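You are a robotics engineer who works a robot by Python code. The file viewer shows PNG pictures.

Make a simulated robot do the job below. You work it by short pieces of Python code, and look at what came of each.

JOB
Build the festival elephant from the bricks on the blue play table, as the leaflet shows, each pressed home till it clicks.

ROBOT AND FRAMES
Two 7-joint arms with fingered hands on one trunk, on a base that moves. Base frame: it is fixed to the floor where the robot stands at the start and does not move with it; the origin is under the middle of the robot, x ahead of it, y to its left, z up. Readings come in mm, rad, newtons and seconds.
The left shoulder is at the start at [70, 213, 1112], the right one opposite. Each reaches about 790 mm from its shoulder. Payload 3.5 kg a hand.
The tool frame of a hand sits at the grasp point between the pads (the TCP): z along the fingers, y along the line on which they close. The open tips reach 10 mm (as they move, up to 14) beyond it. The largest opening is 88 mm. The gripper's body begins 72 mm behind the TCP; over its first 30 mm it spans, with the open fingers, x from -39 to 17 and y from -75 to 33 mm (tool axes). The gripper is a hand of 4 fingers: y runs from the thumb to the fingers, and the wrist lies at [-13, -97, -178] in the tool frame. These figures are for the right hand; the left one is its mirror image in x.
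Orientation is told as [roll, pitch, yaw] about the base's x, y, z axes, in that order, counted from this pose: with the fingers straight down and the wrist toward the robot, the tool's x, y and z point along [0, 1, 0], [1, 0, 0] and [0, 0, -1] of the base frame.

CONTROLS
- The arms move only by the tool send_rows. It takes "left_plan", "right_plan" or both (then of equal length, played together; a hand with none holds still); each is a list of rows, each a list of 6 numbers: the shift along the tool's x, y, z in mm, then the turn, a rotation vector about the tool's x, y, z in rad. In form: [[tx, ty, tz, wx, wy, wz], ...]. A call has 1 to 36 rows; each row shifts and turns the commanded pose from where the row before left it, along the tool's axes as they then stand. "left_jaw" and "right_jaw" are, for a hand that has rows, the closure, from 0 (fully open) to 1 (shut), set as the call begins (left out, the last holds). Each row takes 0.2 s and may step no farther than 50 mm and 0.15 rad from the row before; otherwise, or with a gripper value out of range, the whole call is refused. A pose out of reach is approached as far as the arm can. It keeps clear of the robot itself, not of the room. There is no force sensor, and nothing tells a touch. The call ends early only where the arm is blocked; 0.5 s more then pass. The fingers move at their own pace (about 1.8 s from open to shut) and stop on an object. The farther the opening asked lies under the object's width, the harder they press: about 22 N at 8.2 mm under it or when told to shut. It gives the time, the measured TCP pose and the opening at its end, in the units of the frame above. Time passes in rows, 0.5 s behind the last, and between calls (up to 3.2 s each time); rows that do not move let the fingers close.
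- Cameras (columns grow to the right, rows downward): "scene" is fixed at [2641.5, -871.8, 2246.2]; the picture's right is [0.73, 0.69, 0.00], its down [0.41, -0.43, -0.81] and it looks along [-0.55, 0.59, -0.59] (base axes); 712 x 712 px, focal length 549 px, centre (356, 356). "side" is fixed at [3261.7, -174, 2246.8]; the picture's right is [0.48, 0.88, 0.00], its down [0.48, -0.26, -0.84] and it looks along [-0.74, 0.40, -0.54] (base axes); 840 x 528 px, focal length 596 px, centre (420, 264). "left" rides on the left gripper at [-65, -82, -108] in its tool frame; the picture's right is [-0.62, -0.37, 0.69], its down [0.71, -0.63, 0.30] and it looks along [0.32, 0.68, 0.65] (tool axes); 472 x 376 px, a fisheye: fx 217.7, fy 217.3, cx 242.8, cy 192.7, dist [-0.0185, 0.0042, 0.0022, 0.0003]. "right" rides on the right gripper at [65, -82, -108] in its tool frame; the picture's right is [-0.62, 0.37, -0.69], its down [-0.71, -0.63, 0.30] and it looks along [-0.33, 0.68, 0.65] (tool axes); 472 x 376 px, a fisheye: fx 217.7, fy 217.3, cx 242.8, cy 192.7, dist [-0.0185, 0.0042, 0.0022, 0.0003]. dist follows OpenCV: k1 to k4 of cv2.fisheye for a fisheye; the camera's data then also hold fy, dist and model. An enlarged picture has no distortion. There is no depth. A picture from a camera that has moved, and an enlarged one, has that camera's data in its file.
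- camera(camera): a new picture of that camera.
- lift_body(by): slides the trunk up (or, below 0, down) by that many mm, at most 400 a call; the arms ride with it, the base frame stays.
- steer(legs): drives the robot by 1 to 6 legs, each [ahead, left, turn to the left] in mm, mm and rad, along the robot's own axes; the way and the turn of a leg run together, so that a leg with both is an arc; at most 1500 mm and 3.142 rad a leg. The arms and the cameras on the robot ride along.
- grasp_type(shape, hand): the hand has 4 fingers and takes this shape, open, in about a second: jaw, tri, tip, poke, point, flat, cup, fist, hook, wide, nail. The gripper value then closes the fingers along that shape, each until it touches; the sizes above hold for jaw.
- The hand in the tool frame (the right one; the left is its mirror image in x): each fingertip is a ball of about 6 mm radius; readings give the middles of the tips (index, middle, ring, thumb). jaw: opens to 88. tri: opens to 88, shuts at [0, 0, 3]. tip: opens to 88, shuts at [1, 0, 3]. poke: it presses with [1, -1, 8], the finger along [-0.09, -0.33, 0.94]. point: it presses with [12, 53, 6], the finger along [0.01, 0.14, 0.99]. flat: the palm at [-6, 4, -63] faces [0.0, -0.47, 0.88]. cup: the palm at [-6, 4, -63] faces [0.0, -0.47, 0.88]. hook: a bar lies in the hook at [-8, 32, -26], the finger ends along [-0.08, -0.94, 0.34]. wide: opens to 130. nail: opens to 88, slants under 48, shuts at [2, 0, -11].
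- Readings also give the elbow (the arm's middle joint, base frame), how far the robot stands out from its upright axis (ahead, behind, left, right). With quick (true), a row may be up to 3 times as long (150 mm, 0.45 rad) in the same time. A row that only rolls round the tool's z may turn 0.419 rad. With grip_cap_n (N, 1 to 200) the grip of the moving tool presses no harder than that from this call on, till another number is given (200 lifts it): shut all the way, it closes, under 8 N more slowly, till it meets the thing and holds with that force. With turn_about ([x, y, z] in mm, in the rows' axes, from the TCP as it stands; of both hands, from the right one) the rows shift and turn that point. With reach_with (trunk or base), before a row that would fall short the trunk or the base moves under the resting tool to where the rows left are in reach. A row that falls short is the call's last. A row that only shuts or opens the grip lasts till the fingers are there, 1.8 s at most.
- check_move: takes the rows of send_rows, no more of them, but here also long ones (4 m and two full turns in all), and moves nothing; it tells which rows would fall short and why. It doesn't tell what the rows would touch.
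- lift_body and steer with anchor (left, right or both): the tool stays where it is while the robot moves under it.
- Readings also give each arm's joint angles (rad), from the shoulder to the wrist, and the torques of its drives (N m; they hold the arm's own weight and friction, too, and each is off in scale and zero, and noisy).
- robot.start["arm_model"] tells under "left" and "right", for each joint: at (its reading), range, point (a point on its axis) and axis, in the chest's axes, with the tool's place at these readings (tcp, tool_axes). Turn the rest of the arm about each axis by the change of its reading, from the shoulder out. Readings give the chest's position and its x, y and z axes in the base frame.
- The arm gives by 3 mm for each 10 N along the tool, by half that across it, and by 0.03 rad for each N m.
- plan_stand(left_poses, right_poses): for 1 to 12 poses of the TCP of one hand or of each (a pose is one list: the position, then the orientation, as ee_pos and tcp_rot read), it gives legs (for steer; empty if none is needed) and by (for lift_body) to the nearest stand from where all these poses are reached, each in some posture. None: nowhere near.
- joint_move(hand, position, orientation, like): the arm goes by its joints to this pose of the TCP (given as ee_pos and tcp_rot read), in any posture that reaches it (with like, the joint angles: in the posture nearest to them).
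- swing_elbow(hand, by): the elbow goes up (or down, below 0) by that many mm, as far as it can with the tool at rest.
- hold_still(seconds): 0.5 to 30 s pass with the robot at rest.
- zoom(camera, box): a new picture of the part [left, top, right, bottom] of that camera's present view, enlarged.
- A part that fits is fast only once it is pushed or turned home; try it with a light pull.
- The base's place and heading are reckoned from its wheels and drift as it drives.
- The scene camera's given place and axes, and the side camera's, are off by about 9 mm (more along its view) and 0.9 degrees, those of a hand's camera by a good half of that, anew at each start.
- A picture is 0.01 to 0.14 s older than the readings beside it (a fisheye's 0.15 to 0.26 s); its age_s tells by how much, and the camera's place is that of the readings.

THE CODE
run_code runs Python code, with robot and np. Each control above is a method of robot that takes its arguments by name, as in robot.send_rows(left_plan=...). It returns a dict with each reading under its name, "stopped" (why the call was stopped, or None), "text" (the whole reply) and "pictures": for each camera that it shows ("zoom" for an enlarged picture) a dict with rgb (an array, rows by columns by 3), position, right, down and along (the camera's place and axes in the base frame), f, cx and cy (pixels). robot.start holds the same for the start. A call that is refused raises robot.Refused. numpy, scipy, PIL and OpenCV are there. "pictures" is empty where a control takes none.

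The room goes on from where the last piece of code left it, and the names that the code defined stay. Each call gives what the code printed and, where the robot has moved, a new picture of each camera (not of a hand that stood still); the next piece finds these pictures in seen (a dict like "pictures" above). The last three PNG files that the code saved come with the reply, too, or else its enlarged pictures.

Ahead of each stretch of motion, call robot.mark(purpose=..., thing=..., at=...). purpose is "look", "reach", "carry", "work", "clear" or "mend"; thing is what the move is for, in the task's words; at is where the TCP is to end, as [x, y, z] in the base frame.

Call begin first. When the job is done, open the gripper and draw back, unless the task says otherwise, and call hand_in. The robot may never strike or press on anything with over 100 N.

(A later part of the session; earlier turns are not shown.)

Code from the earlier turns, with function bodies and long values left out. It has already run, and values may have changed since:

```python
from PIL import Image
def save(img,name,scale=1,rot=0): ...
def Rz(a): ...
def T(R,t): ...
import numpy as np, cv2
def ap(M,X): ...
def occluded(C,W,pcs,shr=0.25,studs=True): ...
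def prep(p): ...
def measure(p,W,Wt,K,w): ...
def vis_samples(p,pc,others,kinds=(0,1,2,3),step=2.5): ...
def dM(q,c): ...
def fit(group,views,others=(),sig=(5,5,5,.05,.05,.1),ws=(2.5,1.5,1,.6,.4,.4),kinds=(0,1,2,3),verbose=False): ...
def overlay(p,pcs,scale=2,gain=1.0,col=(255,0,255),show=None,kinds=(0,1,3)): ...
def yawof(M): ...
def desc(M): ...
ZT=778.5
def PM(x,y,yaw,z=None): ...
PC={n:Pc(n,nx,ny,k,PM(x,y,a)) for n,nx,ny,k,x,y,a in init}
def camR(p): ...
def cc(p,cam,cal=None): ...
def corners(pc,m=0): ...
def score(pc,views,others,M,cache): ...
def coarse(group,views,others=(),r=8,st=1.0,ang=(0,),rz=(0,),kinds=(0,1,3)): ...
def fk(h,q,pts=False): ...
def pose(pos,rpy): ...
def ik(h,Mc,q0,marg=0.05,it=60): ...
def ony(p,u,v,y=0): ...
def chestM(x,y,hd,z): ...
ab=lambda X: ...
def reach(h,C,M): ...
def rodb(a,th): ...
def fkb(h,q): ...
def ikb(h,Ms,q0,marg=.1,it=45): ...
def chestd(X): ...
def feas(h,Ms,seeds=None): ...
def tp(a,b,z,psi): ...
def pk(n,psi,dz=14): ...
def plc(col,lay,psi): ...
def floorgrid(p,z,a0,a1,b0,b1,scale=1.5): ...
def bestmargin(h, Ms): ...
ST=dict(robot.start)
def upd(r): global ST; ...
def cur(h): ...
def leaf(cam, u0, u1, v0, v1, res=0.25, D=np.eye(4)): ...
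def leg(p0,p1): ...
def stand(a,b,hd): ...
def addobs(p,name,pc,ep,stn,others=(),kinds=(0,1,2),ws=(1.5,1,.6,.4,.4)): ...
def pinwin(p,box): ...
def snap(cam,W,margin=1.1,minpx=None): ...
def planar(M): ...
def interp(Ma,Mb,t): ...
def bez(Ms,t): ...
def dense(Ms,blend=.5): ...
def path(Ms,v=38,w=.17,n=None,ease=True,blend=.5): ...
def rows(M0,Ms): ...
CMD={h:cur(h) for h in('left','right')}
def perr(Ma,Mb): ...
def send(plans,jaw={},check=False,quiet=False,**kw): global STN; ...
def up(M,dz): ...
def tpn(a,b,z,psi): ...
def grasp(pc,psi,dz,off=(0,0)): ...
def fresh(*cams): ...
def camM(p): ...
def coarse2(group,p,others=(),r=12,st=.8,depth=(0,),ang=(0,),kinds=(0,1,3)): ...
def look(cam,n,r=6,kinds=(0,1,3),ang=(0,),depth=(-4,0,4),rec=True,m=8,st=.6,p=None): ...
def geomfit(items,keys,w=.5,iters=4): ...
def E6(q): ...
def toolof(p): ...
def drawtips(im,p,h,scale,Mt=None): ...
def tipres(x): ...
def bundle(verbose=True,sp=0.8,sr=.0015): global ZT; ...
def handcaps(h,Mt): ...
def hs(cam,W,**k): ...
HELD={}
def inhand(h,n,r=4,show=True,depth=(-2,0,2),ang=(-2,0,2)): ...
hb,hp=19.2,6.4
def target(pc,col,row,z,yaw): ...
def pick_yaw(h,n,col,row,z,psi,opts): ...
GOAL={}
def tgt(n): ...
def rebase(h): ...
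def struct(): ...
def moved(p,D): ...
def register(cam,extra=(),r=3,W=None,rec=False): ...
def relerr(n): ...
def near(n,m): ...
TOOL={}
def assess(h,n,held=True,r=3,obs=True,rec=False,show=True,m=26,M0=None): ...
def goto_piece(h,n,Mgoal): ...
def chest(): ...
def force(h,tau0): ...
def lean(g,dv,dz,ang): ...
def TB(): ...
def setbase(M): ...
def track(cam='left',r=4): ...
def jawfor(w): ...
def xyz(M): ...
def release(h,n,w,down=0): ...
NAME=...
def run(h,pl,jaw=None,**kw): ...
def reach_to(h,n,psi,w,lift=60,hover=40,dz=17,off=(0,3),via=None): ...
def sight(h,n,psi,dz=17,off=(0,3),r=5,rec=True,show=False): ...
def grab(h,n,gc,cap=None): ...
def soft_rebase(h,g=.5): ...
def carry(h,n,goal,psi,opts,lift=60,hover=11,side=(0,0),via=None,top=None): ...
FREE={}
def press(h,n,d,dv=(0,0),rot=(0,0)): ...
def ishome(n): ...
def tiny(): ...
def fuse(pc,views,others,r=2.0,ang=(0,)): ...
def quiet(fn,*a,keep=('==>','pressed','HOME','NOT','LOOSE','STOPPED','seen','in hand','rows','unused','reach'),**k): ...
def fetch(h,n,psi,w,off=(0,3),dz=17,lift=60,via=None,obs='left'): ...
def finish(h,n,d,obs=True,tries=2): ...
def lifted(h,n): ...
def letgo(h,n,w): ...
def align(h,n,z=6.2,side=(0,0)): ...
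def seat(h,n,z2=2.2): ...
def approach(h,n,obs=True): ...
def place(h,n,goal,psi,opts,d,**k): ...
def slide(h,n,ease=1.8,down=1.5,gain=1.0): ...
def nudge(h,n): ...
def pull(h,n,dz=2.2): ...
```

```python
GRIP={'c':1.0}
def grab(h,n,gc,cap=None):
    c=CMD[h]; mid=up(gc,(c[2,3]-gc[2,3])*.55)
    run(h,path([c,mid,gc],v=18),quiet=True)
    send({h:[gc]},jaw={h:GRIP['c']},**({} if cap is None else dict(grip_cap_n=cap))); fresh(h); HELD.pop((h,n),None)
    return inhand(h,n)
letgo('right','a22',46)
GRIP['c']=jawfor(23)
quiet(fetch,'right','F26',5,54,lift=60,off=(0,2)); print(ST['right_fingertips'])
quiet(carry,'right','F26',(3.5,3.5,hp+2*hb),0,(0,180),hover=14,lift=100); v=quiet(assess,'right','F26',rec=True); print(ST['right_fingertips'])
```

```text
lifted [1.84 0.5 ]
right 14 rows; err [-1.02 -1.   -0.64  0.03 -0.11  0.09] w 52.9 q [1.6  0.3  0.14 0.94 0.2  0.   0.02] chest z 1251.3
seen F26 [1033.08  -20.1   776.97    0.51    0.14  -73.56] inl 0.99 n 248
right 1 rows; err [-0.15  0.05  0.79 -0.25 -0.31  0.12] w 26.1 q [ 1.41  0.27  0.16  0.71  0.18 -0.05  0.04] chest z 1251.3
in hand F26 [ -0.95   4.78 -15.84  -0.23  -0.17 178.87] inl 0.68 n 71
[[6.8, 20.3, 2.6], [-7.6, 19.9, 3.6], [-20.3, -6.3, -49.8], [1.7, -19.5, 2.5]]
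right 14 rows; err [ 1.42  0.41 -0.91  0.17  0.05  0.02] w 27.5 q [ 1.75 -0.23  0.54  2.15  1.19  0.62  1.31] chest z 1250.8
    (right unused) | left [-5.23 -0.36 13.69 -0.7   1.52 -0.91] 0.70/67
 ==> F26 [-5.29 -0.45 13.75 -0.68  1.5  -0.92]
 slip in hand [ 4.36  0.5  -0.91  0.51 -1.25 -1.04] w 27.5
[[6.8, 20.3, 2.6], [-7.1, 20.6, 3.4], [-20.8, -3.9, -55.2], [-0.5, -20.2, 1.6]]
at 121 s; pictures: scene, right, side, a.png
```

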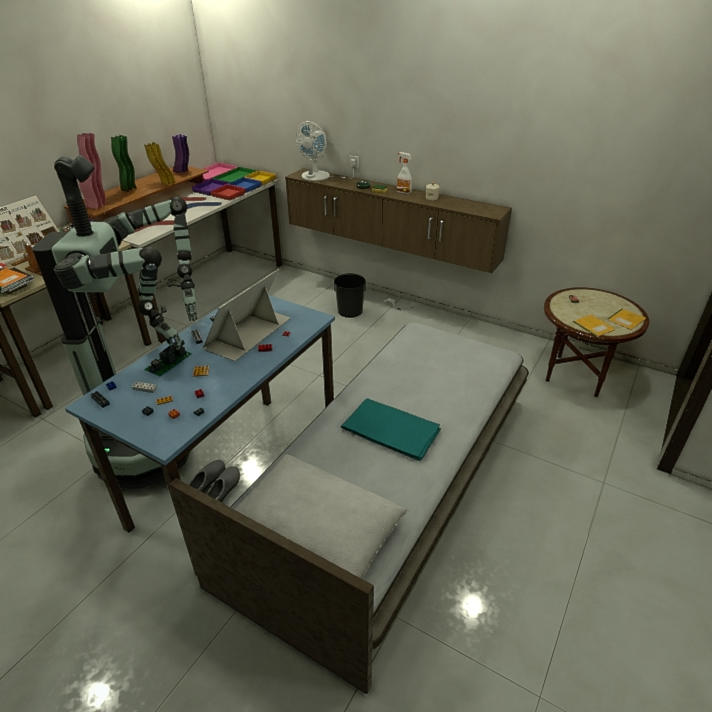

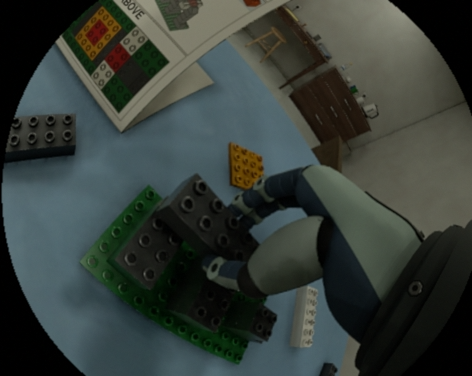

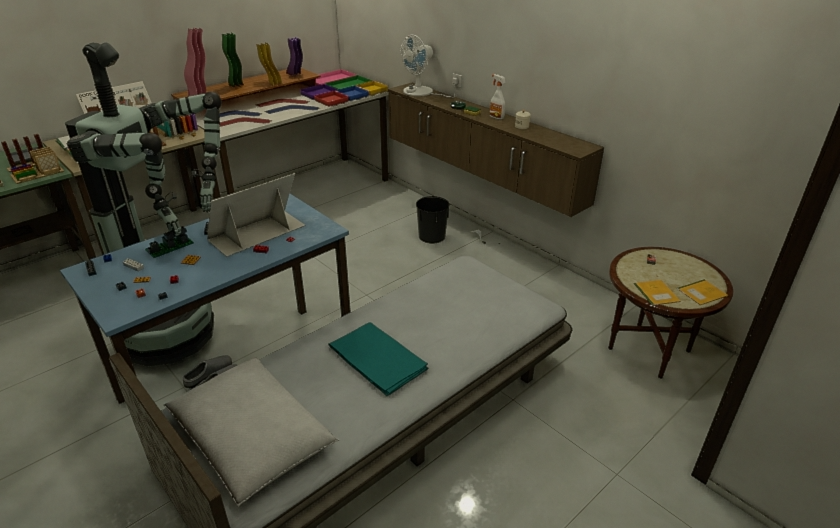

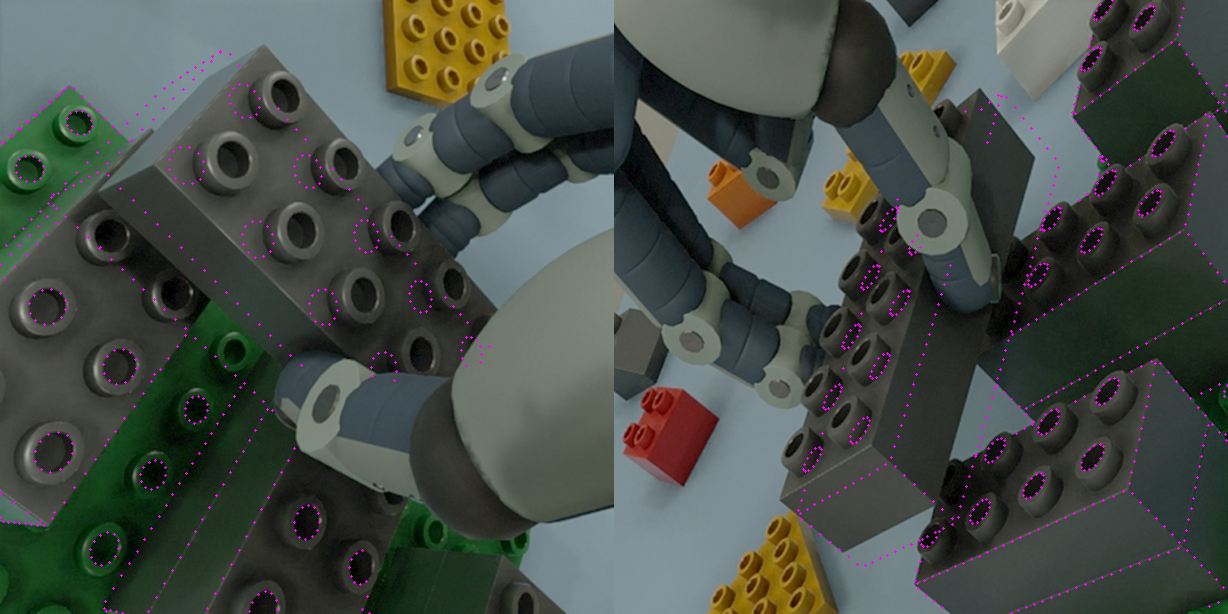

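```python
def nominal(h,n,y=0,z=17):
    H=HELD[h,n]; F=np.diag([1,-1,-1,1.]); a=np.round(yawof(F@H)/90)*90
    HELD[h,n]=F@T(Rz(np.radians(a)),[-.5,-y,-z])
nominal('right','F26'); v=assess('right','F26',r=5)
```

```text
reg right [ 0.53  0.2  -0.5   0.11 -0.08  0.18] inl 0.88 n 604 sd [0.05 0.05 0.14]
 reg left [0.14 1.43 0.1  0.02 0.07 0.01] inl 0.91 n 914 sd [0.18 0.17 0.14]
    right [-1.23  5.73 15.66 -0.12  1.9   0.25] 0.95/160 | left [-0.72  5.85 15.63 -0.17  1.79  0.2 ] 0.98/166
 ==> F26 [-1.18  5.63 15.75 -0.17  1.85  0.24] sd [0.28 0.2  0.27 0.17 0.21 0.16]
 slip in hand [-0.31 -0.71  2.27  0.24 -1.42 -0.99] w 27.5
at 121 s; pictures: a.png
```

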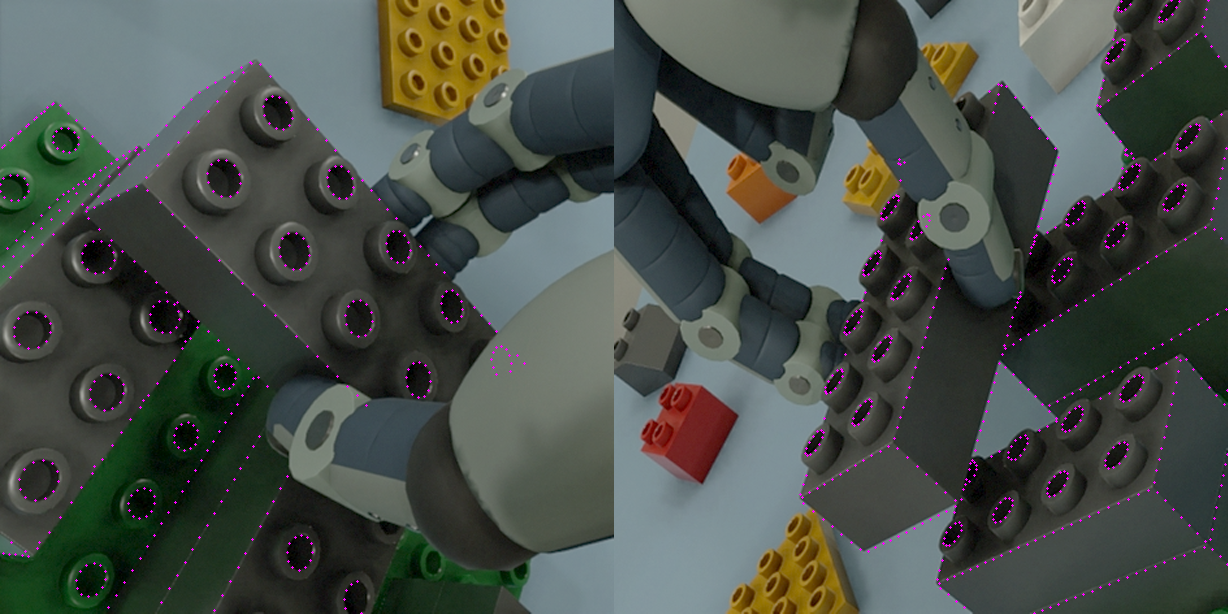

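```python
quiet(approach,'right','F26'); seat('right','F26'); v=quiet(assess,'right','F26')
```

```text
==> F26 [ 0.28  0.59  6.99 -0.6  -0.85  0.14]
 slip in hand [ 0.    0.04 -0.11  0.44  0.84  0.44] w 26.2
 ==> F26 [ 0.07  0.15  3.42  0.11 -0.03  0.01]
 slip in hand [-0.16  0.06  0.29  0.19 -0.36 -0.21] w 26.7
at 123 s; pictures: scene, right, side, a.png
```

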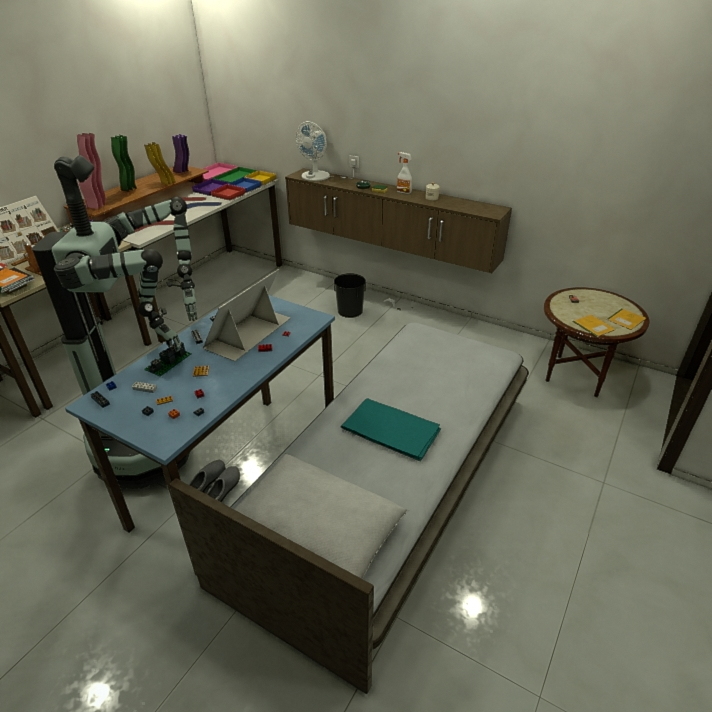

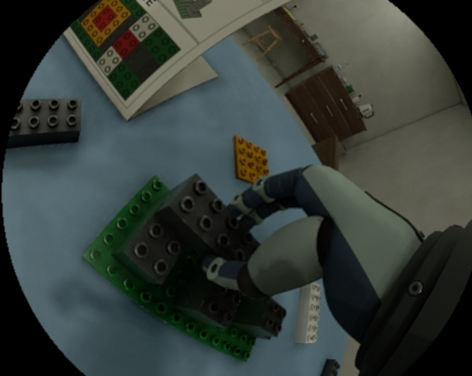

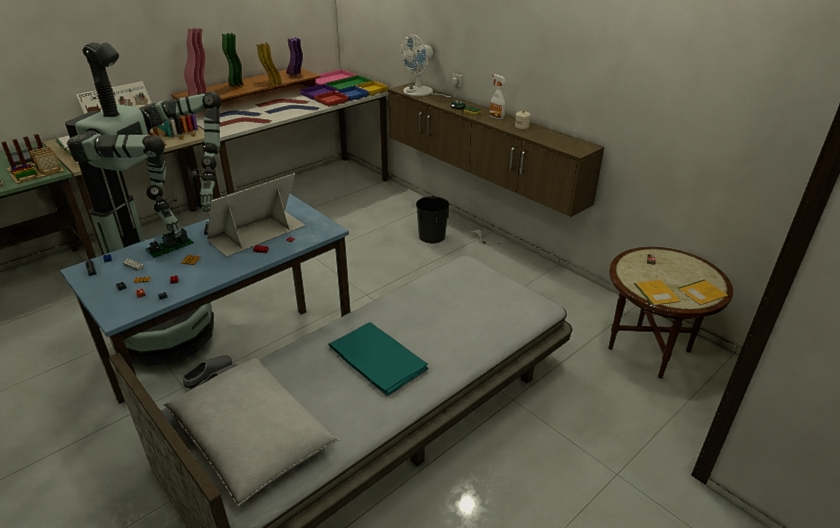

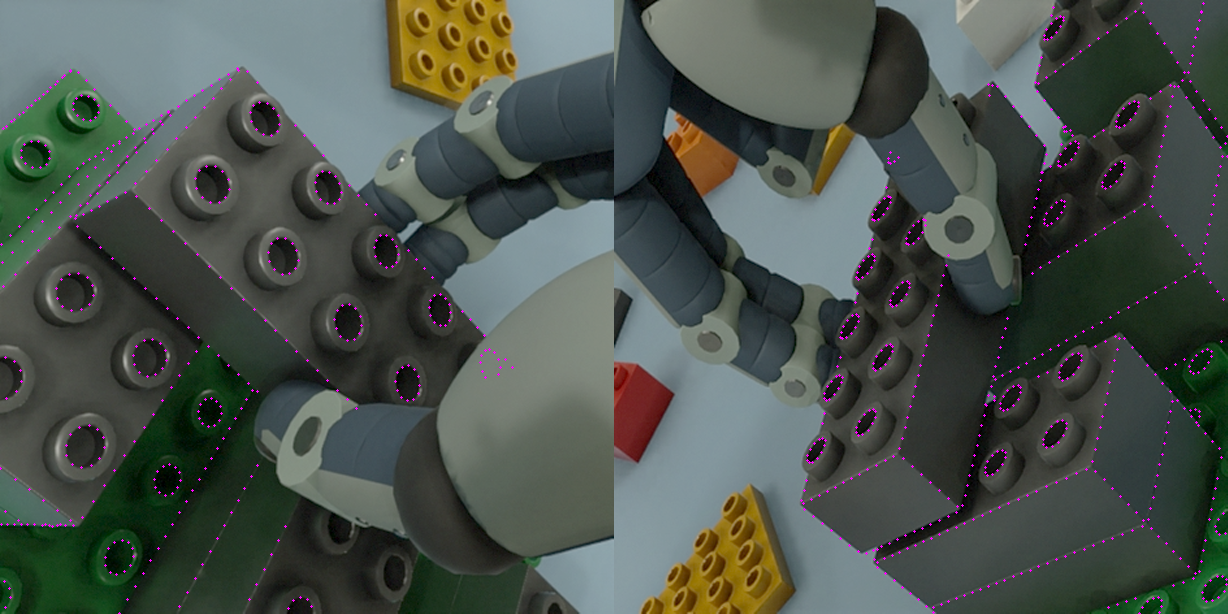

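```python
def press(h,n,d,dv=(0,0),rot=(0,0)):
    g=CMD[h]; B=PC['base'].M[:3,:3]; k=int(np.ceil(d/3.5)); tight=GRIP['c']<1
    robot.mark(purpose='work',thing='press the '+NAME[n]+' home',at=xyz(tgt(n)@np.linalg.inv(HELD.get((h,n),np.eye(4)))))
    pl=[dM(np.r_[B@[dv[0],dv[1],-d],B@np.radians([rot[0],rot[1],0])]*(i+1)/k,g[:3,3])@g for i in range(k)]
    send({h:([up(g,-.8),up(g,-1.6)] if tight else [])+pl},jaw={h:1.0} if tight else {},quiet=True)
    print('pressed: give',cur(h)[:3,3]-CMD[h][:3,3]-FREE[h][1],'F',force(h,FREE[h][0]))
ok=quiet(finish,'right','F26',17,tries=0)
```

```text
==> F26 [ 0.08  0.13  3.41  0.08 -0.02  0.02]
 slip in hand [ 0.    0.02 -0.    0.03 -0.    0.01] w 26.7
pressed: give [ 1.44  0.52 10.08] F [  2.4    1.11 -26.85]
 ==> F26 [ 0.02  0.17 -0.15  0.05  0.01  0.03]
 slip in hand [-0.05  0.23  4.56  0.6  -0.05 -0.2 ] w 25.7
 ==> F26 [-0.01  0.14 -0.08  0.09  0.02  0.04]
 slip in hand [ 0.1   0.04 -1.2  -0.62 -0.09  0.17] w 24.3
HOME
at 125 s; pictures: scene, right, side, a.png
```

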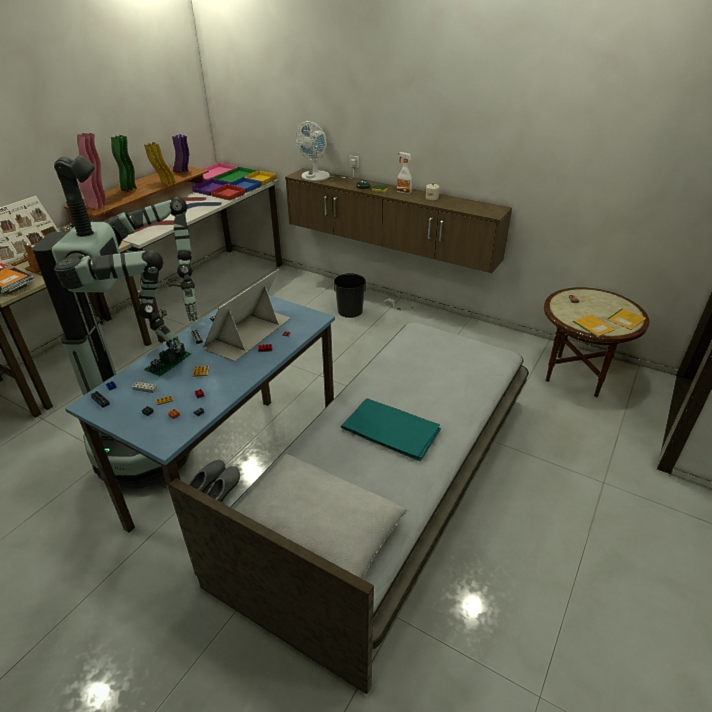

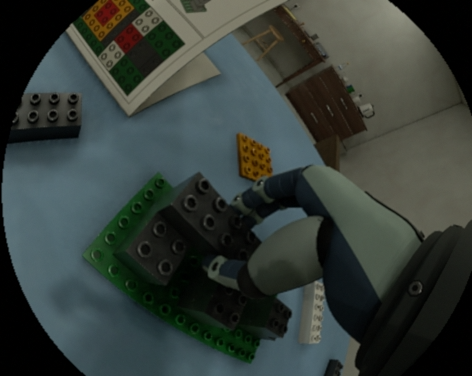

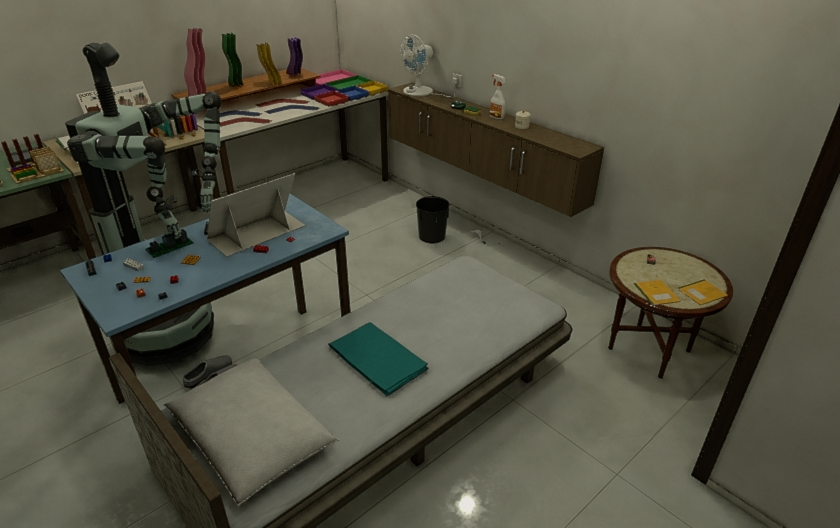

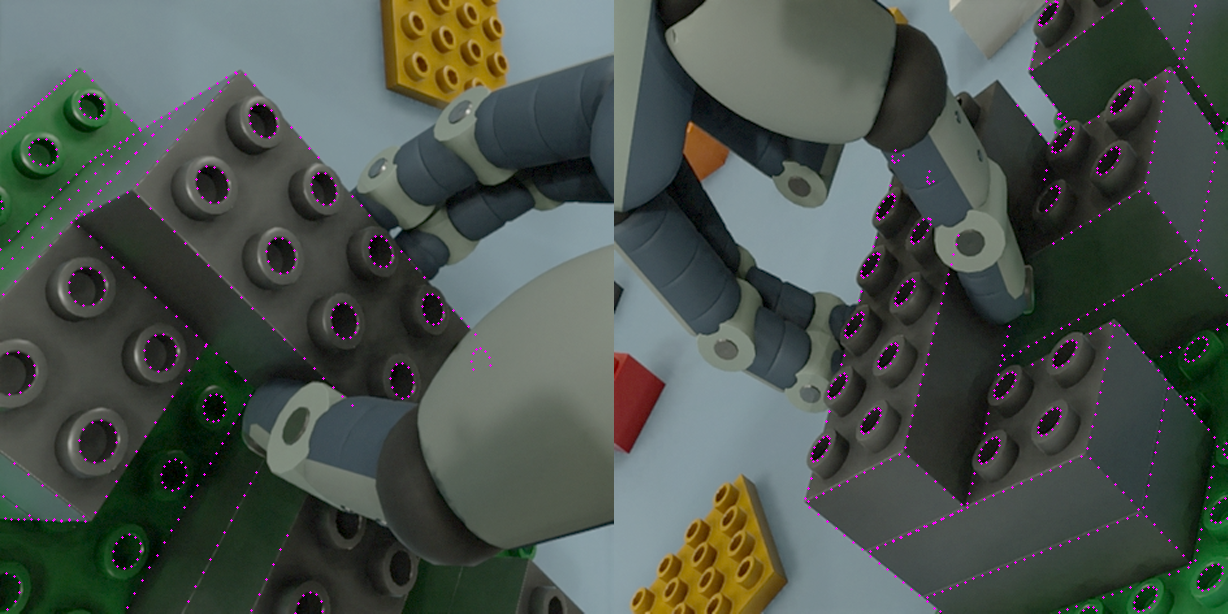

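```python
letgo('right','F26',48)
def trial(h,pts):
    pl=[]; 
    for seg in pts: pl+=path(seg)
    # thin out to at most 36 rows for the check
    k=int(np.ceil(len(pl)/36)); pl=pl[::-1][::k][::-1]
    return send({h:pl},check=True).split('\n'+h+' fingertips')[0]
c=CMD['right']
for psi in(-11,169):
    g=grasp(PC['R26'],psi,12); e=tpn(108,474,ZT+hp+2*hb+12,90)
    mid=interp(up(c,50),up(g,90),.5)
    if psi>90: mid=T(tpn(0,0,0,85)[:3,:3],mid[:3,3])
    print(psi,trial('right',[[c,up(c,50),mid,up(g,90),g],[g,up(g,100),up(e,50),e]]))
```

```text
lifted [-0.28  0.97]
-11 right hand would fall short: row 5, 6, 7, 8, 9, 10, 17, 18, 19 (row 5: joint 4, 5 at its end (1 is at the shoulder); short by 20.0 mm and 0.017 rad; another posture of the arm reaches the last pose; with reach_with the robot looks for a place from which the rows are in reach)
169 right hand would fall short: row 4, 5, 6, 7, 8, 9, 10, 11, 12, 13, 14, 15, 16, 17 (row 4: joint 4 at its end (1 is at the shoulder); short by 31.0 mm and 0.244 rad; another posture of the arm reaches the last pose; with reach_with the robot looks for a place from which the rows are in reach)
at 127 s; pictures: scene, right, side, 592_zoom.png, 593_zoom.png
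```

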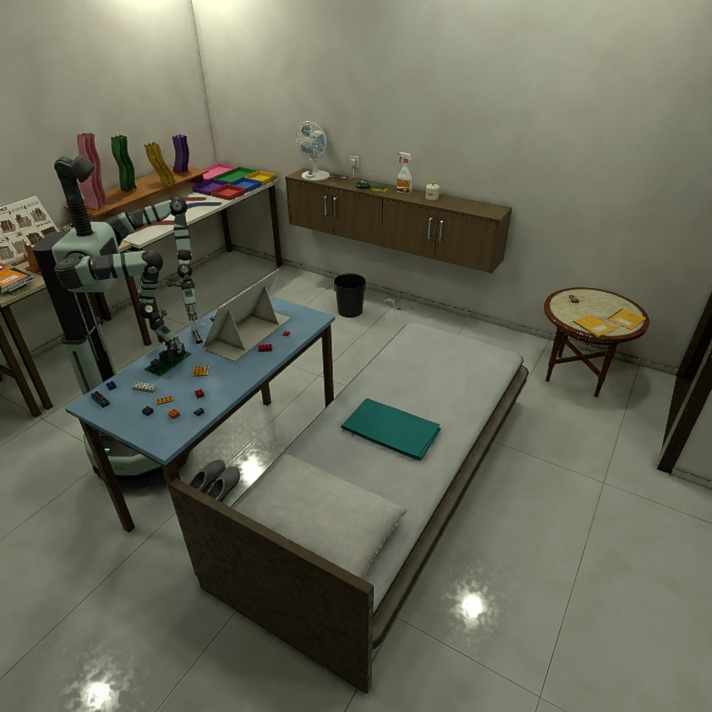

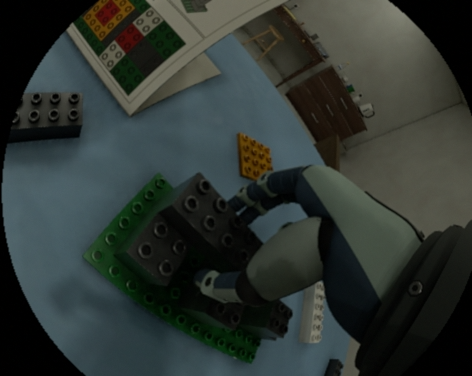

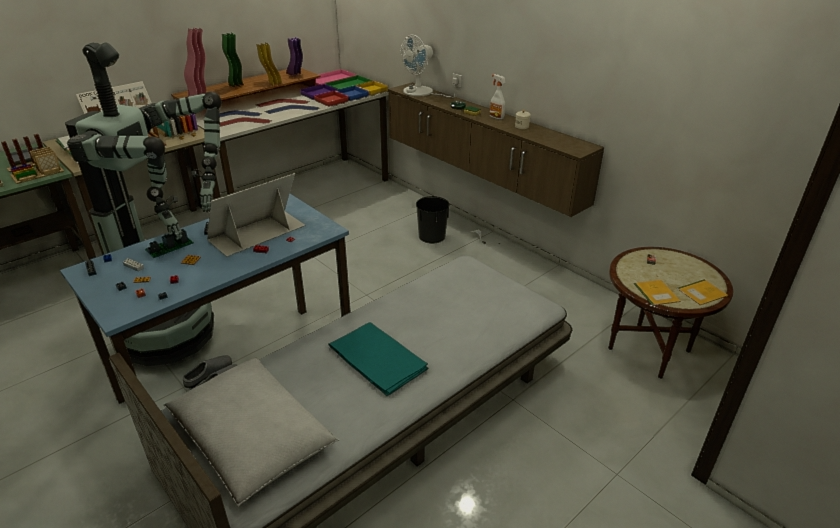

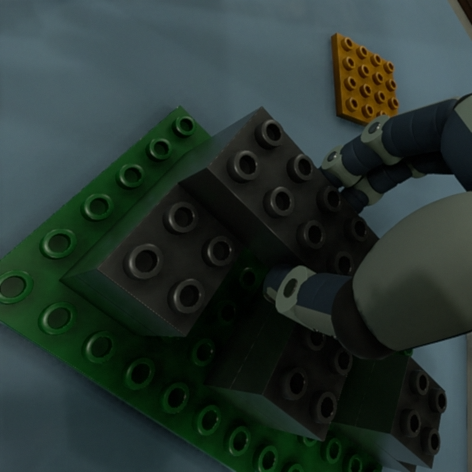

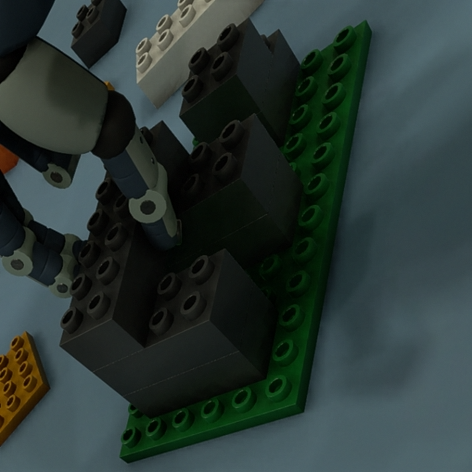

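```python
def tiny(): Image.new('RGB',(4,4)).save('t.png')
e=tpn(108,474,ZT+hp+2*hb+12,90)
g=grasp(PC['R26'],-11,12)
for va,vb,vz,ps in[(200,300,880,0),(240,260,870,0),(200,250,860,10),(260,220,860,-10)]:
    v1=tpn(va,vb,vz,ps)
    print(va,vb,vz,ps,trial('right',[[c,up(c,45),v1,up(g,50),up(g,35)],[up(g,35),g]])[:170])
v1=tpn(240,260,870,0)
for va,vb,vz,ps in[(200,260,880,45),(240,260,880,30)]:
    print(trial('right',[[c,up(c,45),v1,up(g,50),g],[g,up(g,50),tpn(va,vb,vz,ps),up(e,50),e]])[:170])
```

```text
200 300 880 0 right hand would fall short: row 8 (row 8: the arm can't take that pose from this posture; short by 8.0 mm and 0.0 rad; another posture of the arm reaches the last pose; 
240 260 870 0 every row is in reach
200 250 860 10 every row is in reach
260 220 860 -10 every row is in reach
every row is in reach
every row is in reach
at 127 s; pictures: scene, side
```

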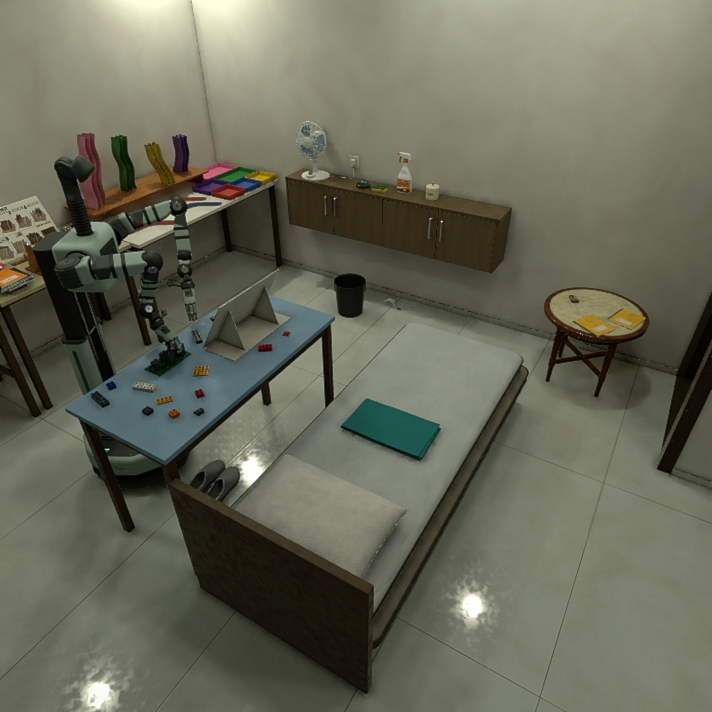

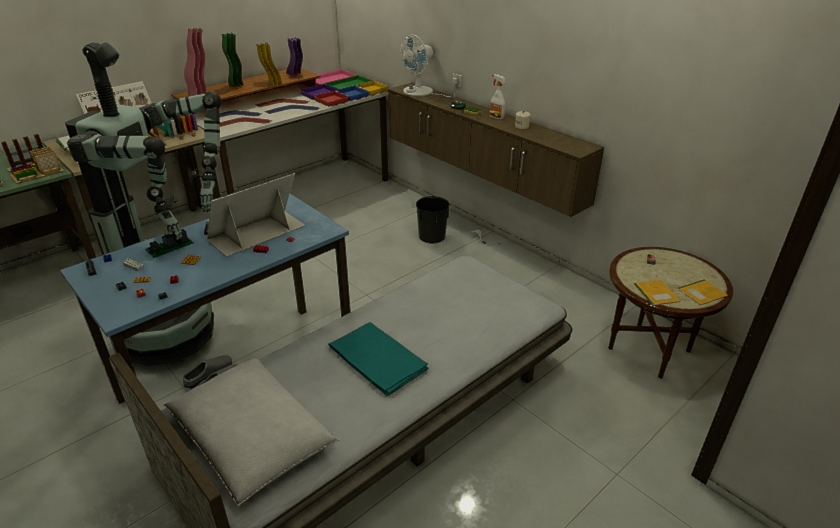

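```python
def clearance(h,pl,skip=(),held=None,start=0):
    tips=np.array([t for t in ST[h+'_fingertips']]); pts=tips; rad=np.full(len(pts),7.)
    if held:
        a,b=PC[held].half; cs=ap(HELD[h,held],[[x,y,0] for x in np.linspace(-a,a,5) for y in np.linspace(-b,b,5)]); pts=np.vstack([pts,cs]); rad=np.r_[rad,np.zeros(len(cs))]
    out=[]
    for M0,M1 in zip([CMD[h]]+pl[:-1],pl):
        best=(999,'')
        for t in(.5,1):
            W=ap(interp(M0,M1,t),pts)
            for n,pc in PC.items():
                if n in skip or n==held: continue
                a,b=pc.half; w=ap(np.linalg.inv(pc.M),W); H_=pc.h+4.4
                d=(np.linalg.norm(np.maximum(np.abs(w-[0,0,H_/2])-[a,b,H_/2],0),axis=1)-rad).min()
                if d<best[0]: best=(int(d),n)
        out.append(best)
    return out
pl=path([c,up(c,62),tpn(225,270,872,5),up(g,50),up(g,35)]); print(clearance('right',pl))
robot.mark(purpose='reach',thing=NAME['R26'],at=xyz(g))
run('right',pl)
r=upd(robot.grasp_type(shape='wide',hand='right')); print(ST['right_fingertips'],ST['right_width'])
track('left'); gc=sight('right','R26',-11,dz=12,off=(0,0),show=True)
```

```text
[(6, 'F26'), (10, 'F26'), (21, 'F26'), (31, 'F26'), (48, 'a22'), (50, 'a22'), (61, 'white'), (55, 'white'), (50, 'white'), (51, 'white'), (51, 'blue'), (30, 'R26'), (22, 'R26'), (13, 'R26')]
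right 14 rows; err [ 2.2   0.31  0.15 -0.18  0.34 -0.05] w 47.7 q [ 1.79  1.6  -0.53  2.27 -1.25  0.76 -1.73] chest z 1250.7
[[5.0, 68.2, -11.7], [-9.2, 68.8, -10.4], [-25.2, 65.8, -10.7], [-0.8, -69.8, -10.6]] 128.2
 reg left [-0.22  1.14  1.04 -0.07 -0.09  0.02] inl 0.97 n 1059 sd [0.14 0.13 0.1 ]
seen R26 [ 690.07 -397.78  780.81   -0.42   -0.      1.63] inl 0.93 n 305
at 132 s; pictures: scene, right, side, s.png
```

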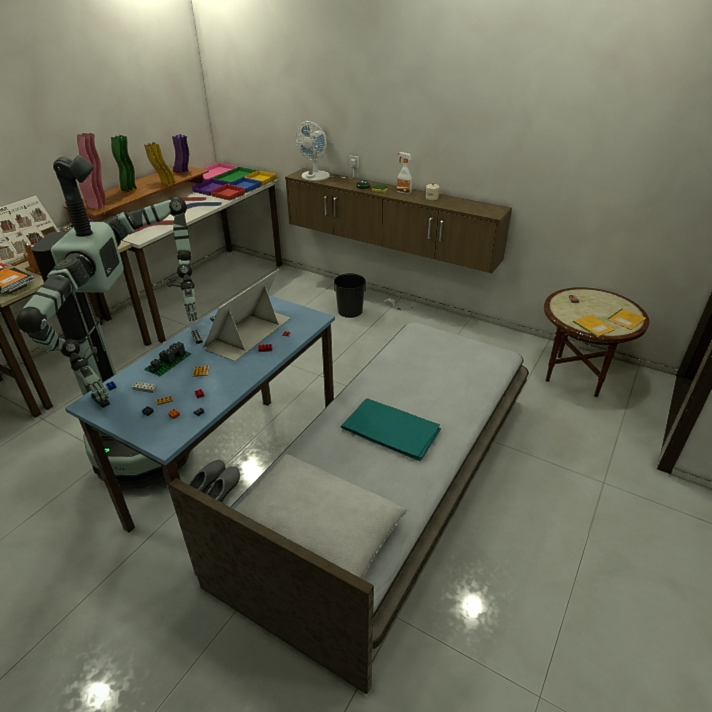

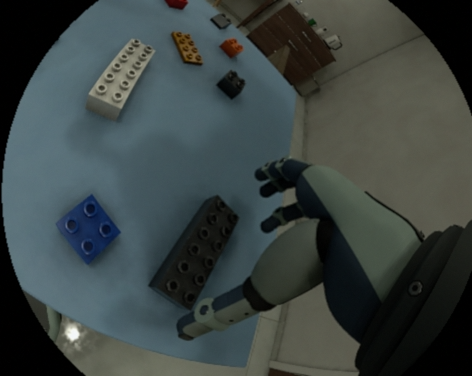

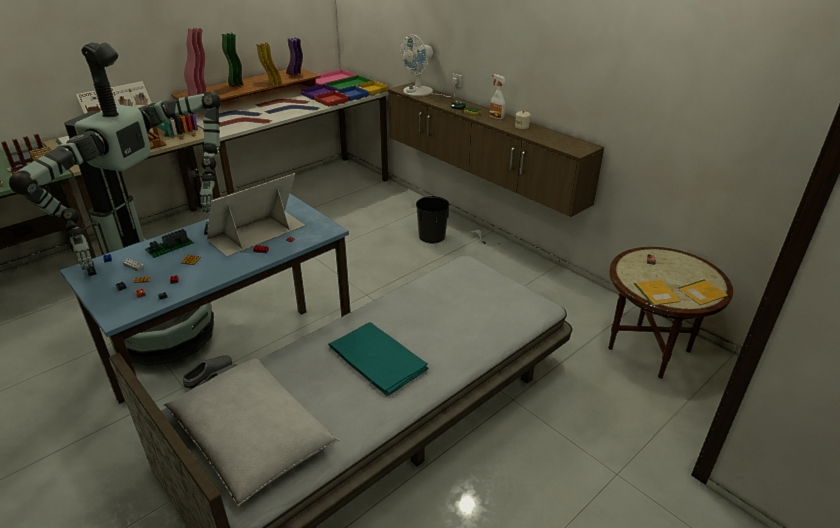

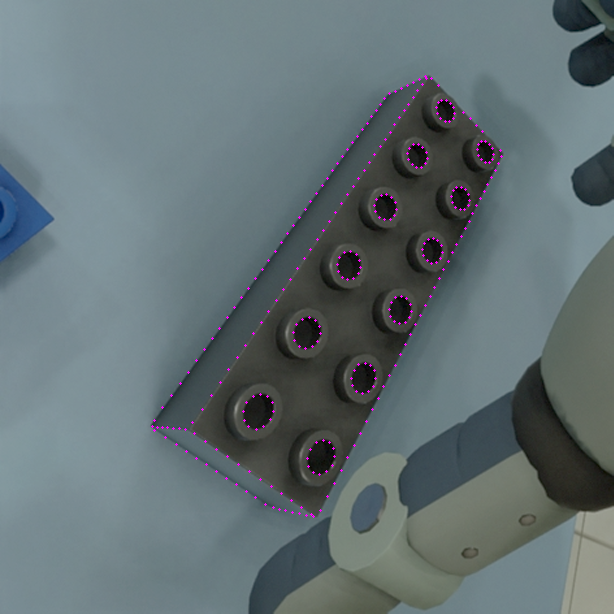

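```python
gc=gc@T(np.eye(3),[2.5,0,0]); c=CMD['right']
run('right',path([c,up(gc,(c[2,3]-gc[2,3])*.55),gc],v=14),jaw=1-114/130); print(ST['right_fingertips'])
send({'right':[gc]},jaw={'right':1-91/130}); print(ST['right_fingertips'])
fresh('right'); HELD.pop(('right','R26'),None); p=inhand('right','R26')
save(drawtips(overlay(p,[PC['R26']],2,1.7),p,'right',2),'a.png')
```

```text
right 5 rows; err [-0.59  0.76 -0.31 -0.26 -0.03  0.02] w 113.7 q [ 1.93  1.82 -0.5   2.15 -1.05  0.72 -1.77] chest z 1250.7
[[5.6, 58.4, -4.0], [-8.2, 60.7, -4.2], [-22.9, 64.2, -8.2], [0.0, -58.5, -4.0]]
right 1 rows; err [-0.39  0.76 -0.01 -0.26 -0.03  0.02] w 99.9 q [ 1.93  1.82 -0.5   2.15 -1.05  0.72 -1.77] chest z 1250.7
[[4.8, 50.1, 1.6], [-9.3, 52.2, 1.3], [-22.8, 49.0, -0.3], [0.1, -53.0, -0.9]]
in hand R26 [ -2.6    0.68 -12.44  -0.26   0.66 -89.6 ] inl 0.92 n 231 sd [0.21 0.16 0.29 0.24 0.25 0.13]
at 135 s; pictures: scene, right, side, a.png
```

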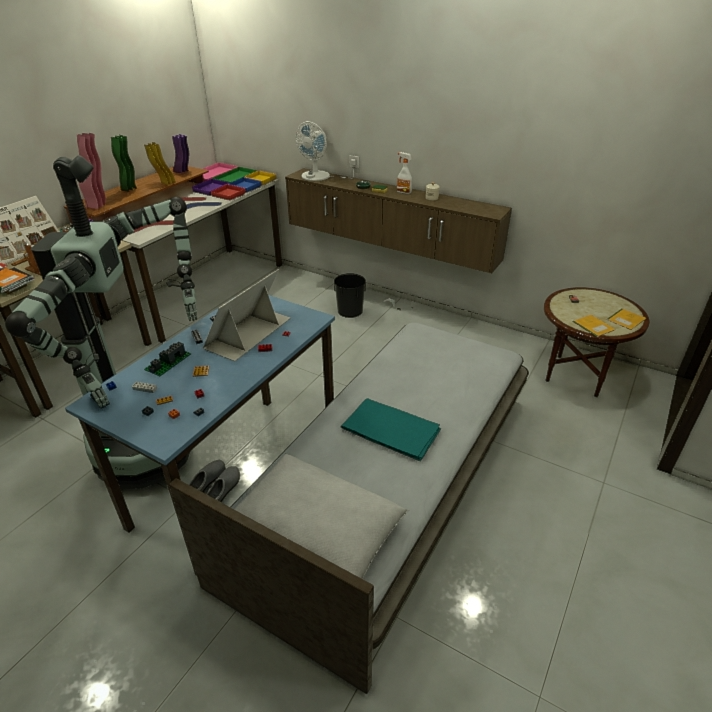

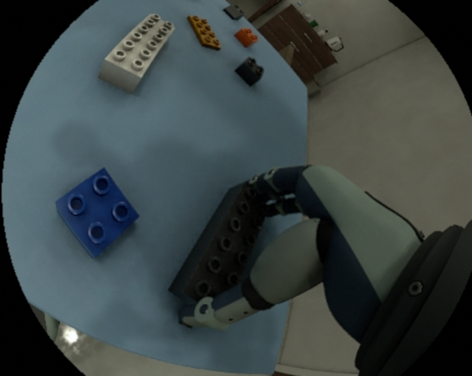

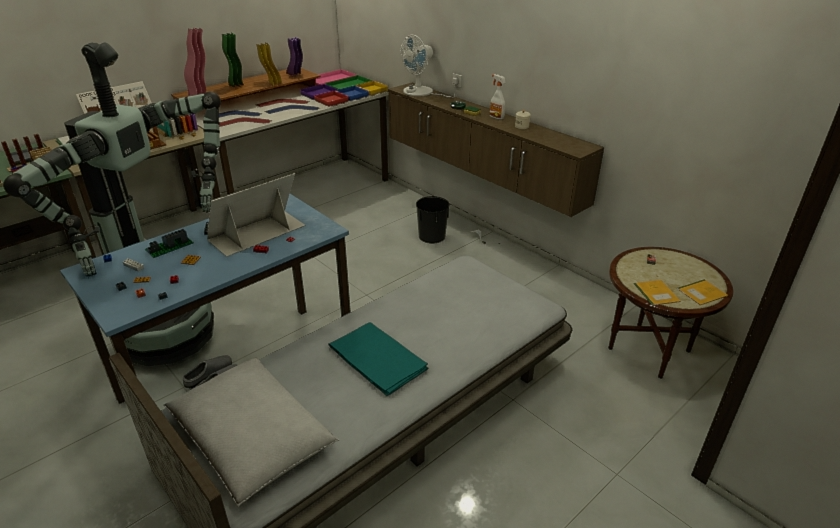

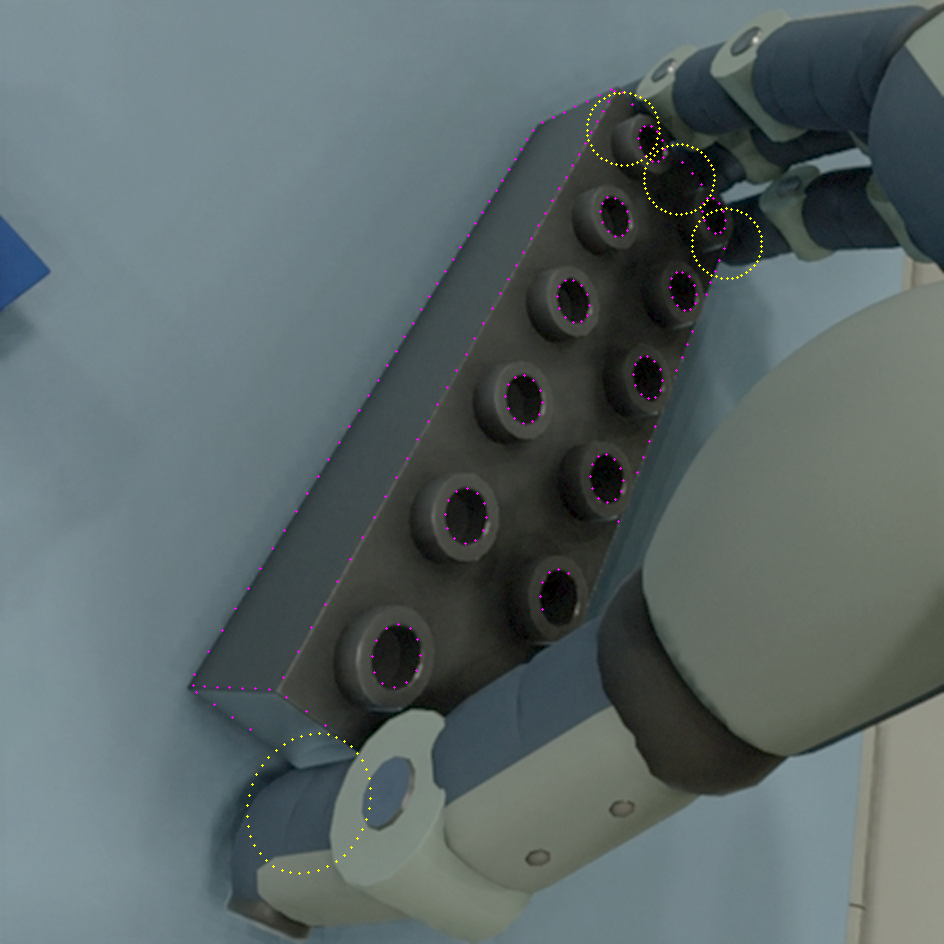

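```python
H=HELD['right','R26']; Hn=T(Rz(np.radians(8.7))@H[:3,:3],[-8.2,-.5,13.0])
F=np.diag([1,-1,-1,1.]); a=np.round(yawof(F@H)/90)*90
Hn=T(Rz(np.radians(8.7)),[-8.2,-.5,0])@F@T(Rz(np.radians(a)),[0,0,-13.0])
g=CMD['right']@T(np.eye(3),[0,0,0])@(F@T(Rz(np.radians(yawof(F@H))),(F@H)[:3,3]))@np.linalg.inv(Hn); print(perr(g,CMD['right']))
robot.mark(purpose='reach',thing=NAME['R26'],at=xyz(g))
c=CMD['right']; send({'right':[c,interp(c,g,.3),interp(c,g,.7),g]},jaw={'right':1-114/130})
send({'right':[g]},jaw={'right':1-87/130}); print(ST['right_fingertips'])
fresh('right'); HELD['right','R26']=Hn; p=inhand('right','R26')
save(drawtips(overlay(p,[PC['R26']],1.5,1.9),p,'right',1.5),'a.png')
```

```text
[-1.64  5.53  0.55 -0.05 -0.01  9.1 ]
right 4 rows; err [-0.45 -1.07  0.84 -0.19  0.18 -0.09] w 114.7 q [ 1.9   1.76 -0.52  2.13 -1.04  0.61 -1.81] chest z 1250.7
right 1 rows; err [-0.45 -0.97  0.94 -0.19  0.18  0.03] w 90.1 q [ 1.9   1.76 -0.52  2.13 -1.04  0.61 -1.81] chest z 1250.7
[[5.7, 47.5, 2.0], [-10.5, 53.5, 1.8], [-23.1, 51.1, -1.1], [0.5, -50.5, 0.7]]
in hand R26 [  -7.28   -0.51  -13.2    -0.32    0.43 -101.02] inl 0.87 n 216 sd [0.14 0.1  0.2  0.23 0.21 0.12]
at 138 s; pictures: scene, right, side, a.png
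```

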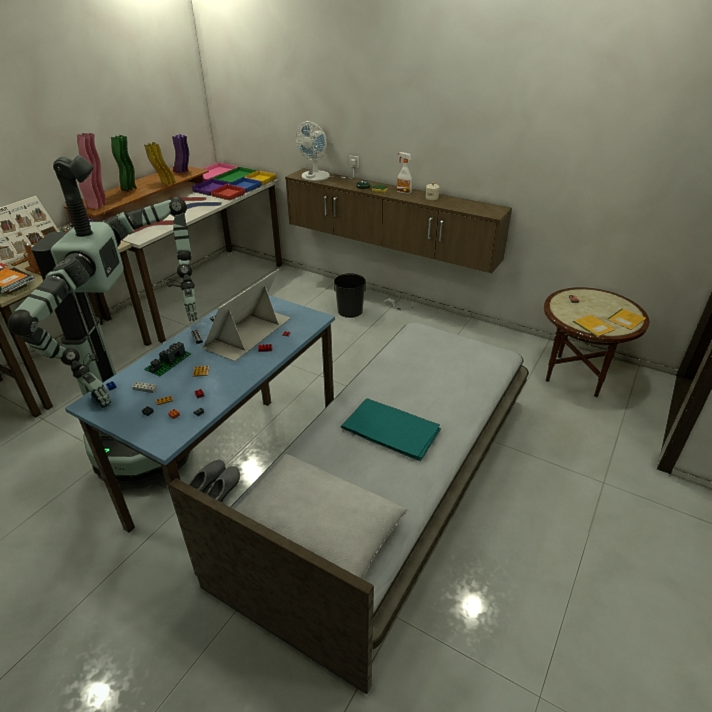

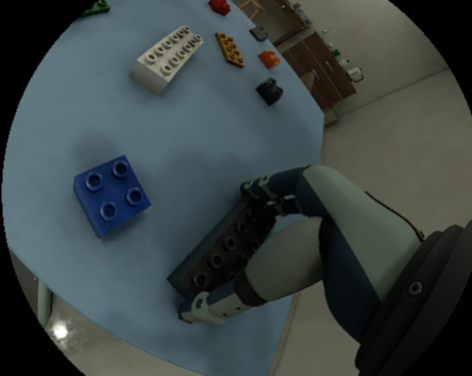

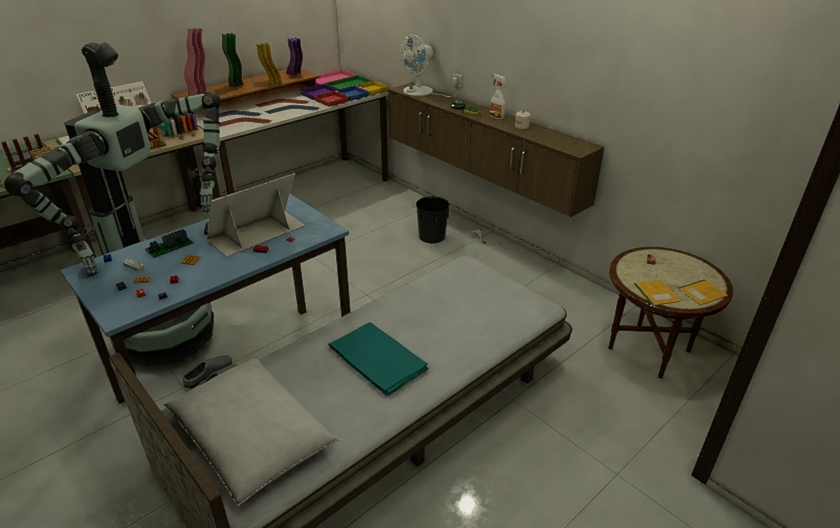

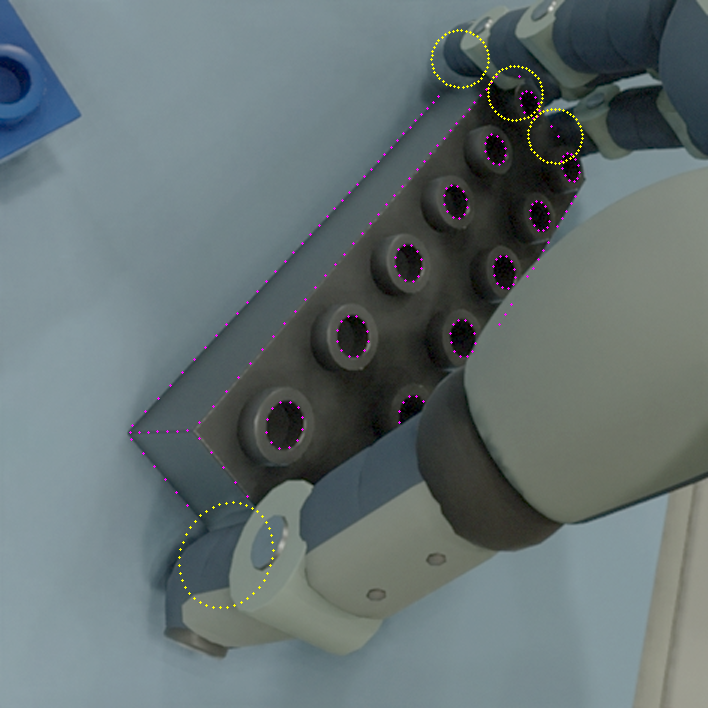

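```python
def carry(h,n,goal,psi,opts,lift=60,hover=14,side=(0,0),via=None,top=None,over=45):
    GOAL[n]=(*goal,pick_yaw(h,n,*goal,psi,opts)); fresh(h); soft_rebase(h,.7)
    Tg=tgt(n); Tg=T(Tg[:3,:3],Tg[:3,3]+PC['base'].M[:3,:2]@np.array(side,float))
    hov=up(Tg,hover)@np.linalg.inv(HELD[h,n]); c=CMD[h]
    pts=[c,up(c,lift)]+(via or [])+[up(hov,over),hov]
    pl=path(pts); cl=clearance(h,pl,held=n); print('rows clearance',[x for x in cl[1:] if x[0]<15])
    assert min(x[0] for x in cl[1:-1])>=2
    robot.mark(purpose='carry',thing=NAME[n],at=xyz(tgt(n)@np.linalg.inv(HELD[h,n])))
    run(h,pl)
GRIP['c']=.3
quiet(carry,'right','R26',(3.5,1.5,hp+2*hb),80,(0,180),lift=55,side=(0,-7),via=[tpn(205,265,885,35)]); v=assess('right','R26',rec=True)
```

```text
Traceback (most recent call last):
  File "code63", line 12, in <module>
    quiet(carry,'right','R26',(3.5,1.5,hp+2*hb),80,(0,180),lift=55,side=(0,-7),via=[tpn(205,265,885,35)]); v=assess('right','R26',rec=True)
    ~~~~~^^^^^^^^^^^^^^^^^^^^^^^^^^^^^^^^^^^^^^^^^^^^^^^^^^^^^^^^^^^^^^^^^^^^^^^^^^^^^^^^^^^^^^^^^^^^^^^^
  File "code44", line 6, in quiet
    with contextlib.redirect_stdout(buf): return fn(*a,**k)
                                                 ~~^^^^^^^^
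  File "code63", line 3, in carry
    GOAL[n]=(*goal,pick_yaw(h,n,*goal,psi,opts)); fresh(h); soft_rebase(h,.7)
                   ~~~~~~~~^^^^^^^^^^^^^^^^^^^^
  File "code30", line 35, in pick_yaw
    assert best[0]<20,best
           ^^^^^^^^^^
AssertionError: (np.float64(21.01370017558645), 180)
at 138 s; pictures: none, as the robot has not moved
```

```python
quiet(carry,'right','R26',(3.5,1.5,hp+2*hb),101,(0,180),lift=55,side=(0,-7),via=[tpn(205,265,885,45)]); v=assess('right','R26',rec=True)
```

```text
rows clearance [(7, 'F26'), (7, 'F26')]
right 17 rows; err [ 2.93  0.35 -1.38  0.13 -0.07 -0.43] w 89.4 q [ 1.85  0.19 -0.04  2.17 -0.69  0.33 -1.69] chest z 1247.9
 reg right [-0.8  -0.21  0.36 -0.06 -0.17  0.08] inl 0.88 n 549 sd [0.07 0.06 0.16]
 reg left [-1.41 -0.05 -0.49  0.    0.13  0.04] inl 0.93 n 688 sd [0.19 0.18 0.17]
    right [-0.41 -4.06 13.61 -1.97  0.01 -0.14] 0.89/171 | left [-0.1  -4.3  13.82 -1.97 -0.25 -0.29] 0.84/110
 ==> R26 [-0.14 -4.22 13.84 -1.97 -0.17 -0.23] sd [0.17 0.2  0.2  0.21 0.29 0.17]
 slip in hand [-0.51 -0.03 -0.58  0.09 -1.96 -0.02] w 89.4
at 143 s; pictures: scene, right, side, a.png
```

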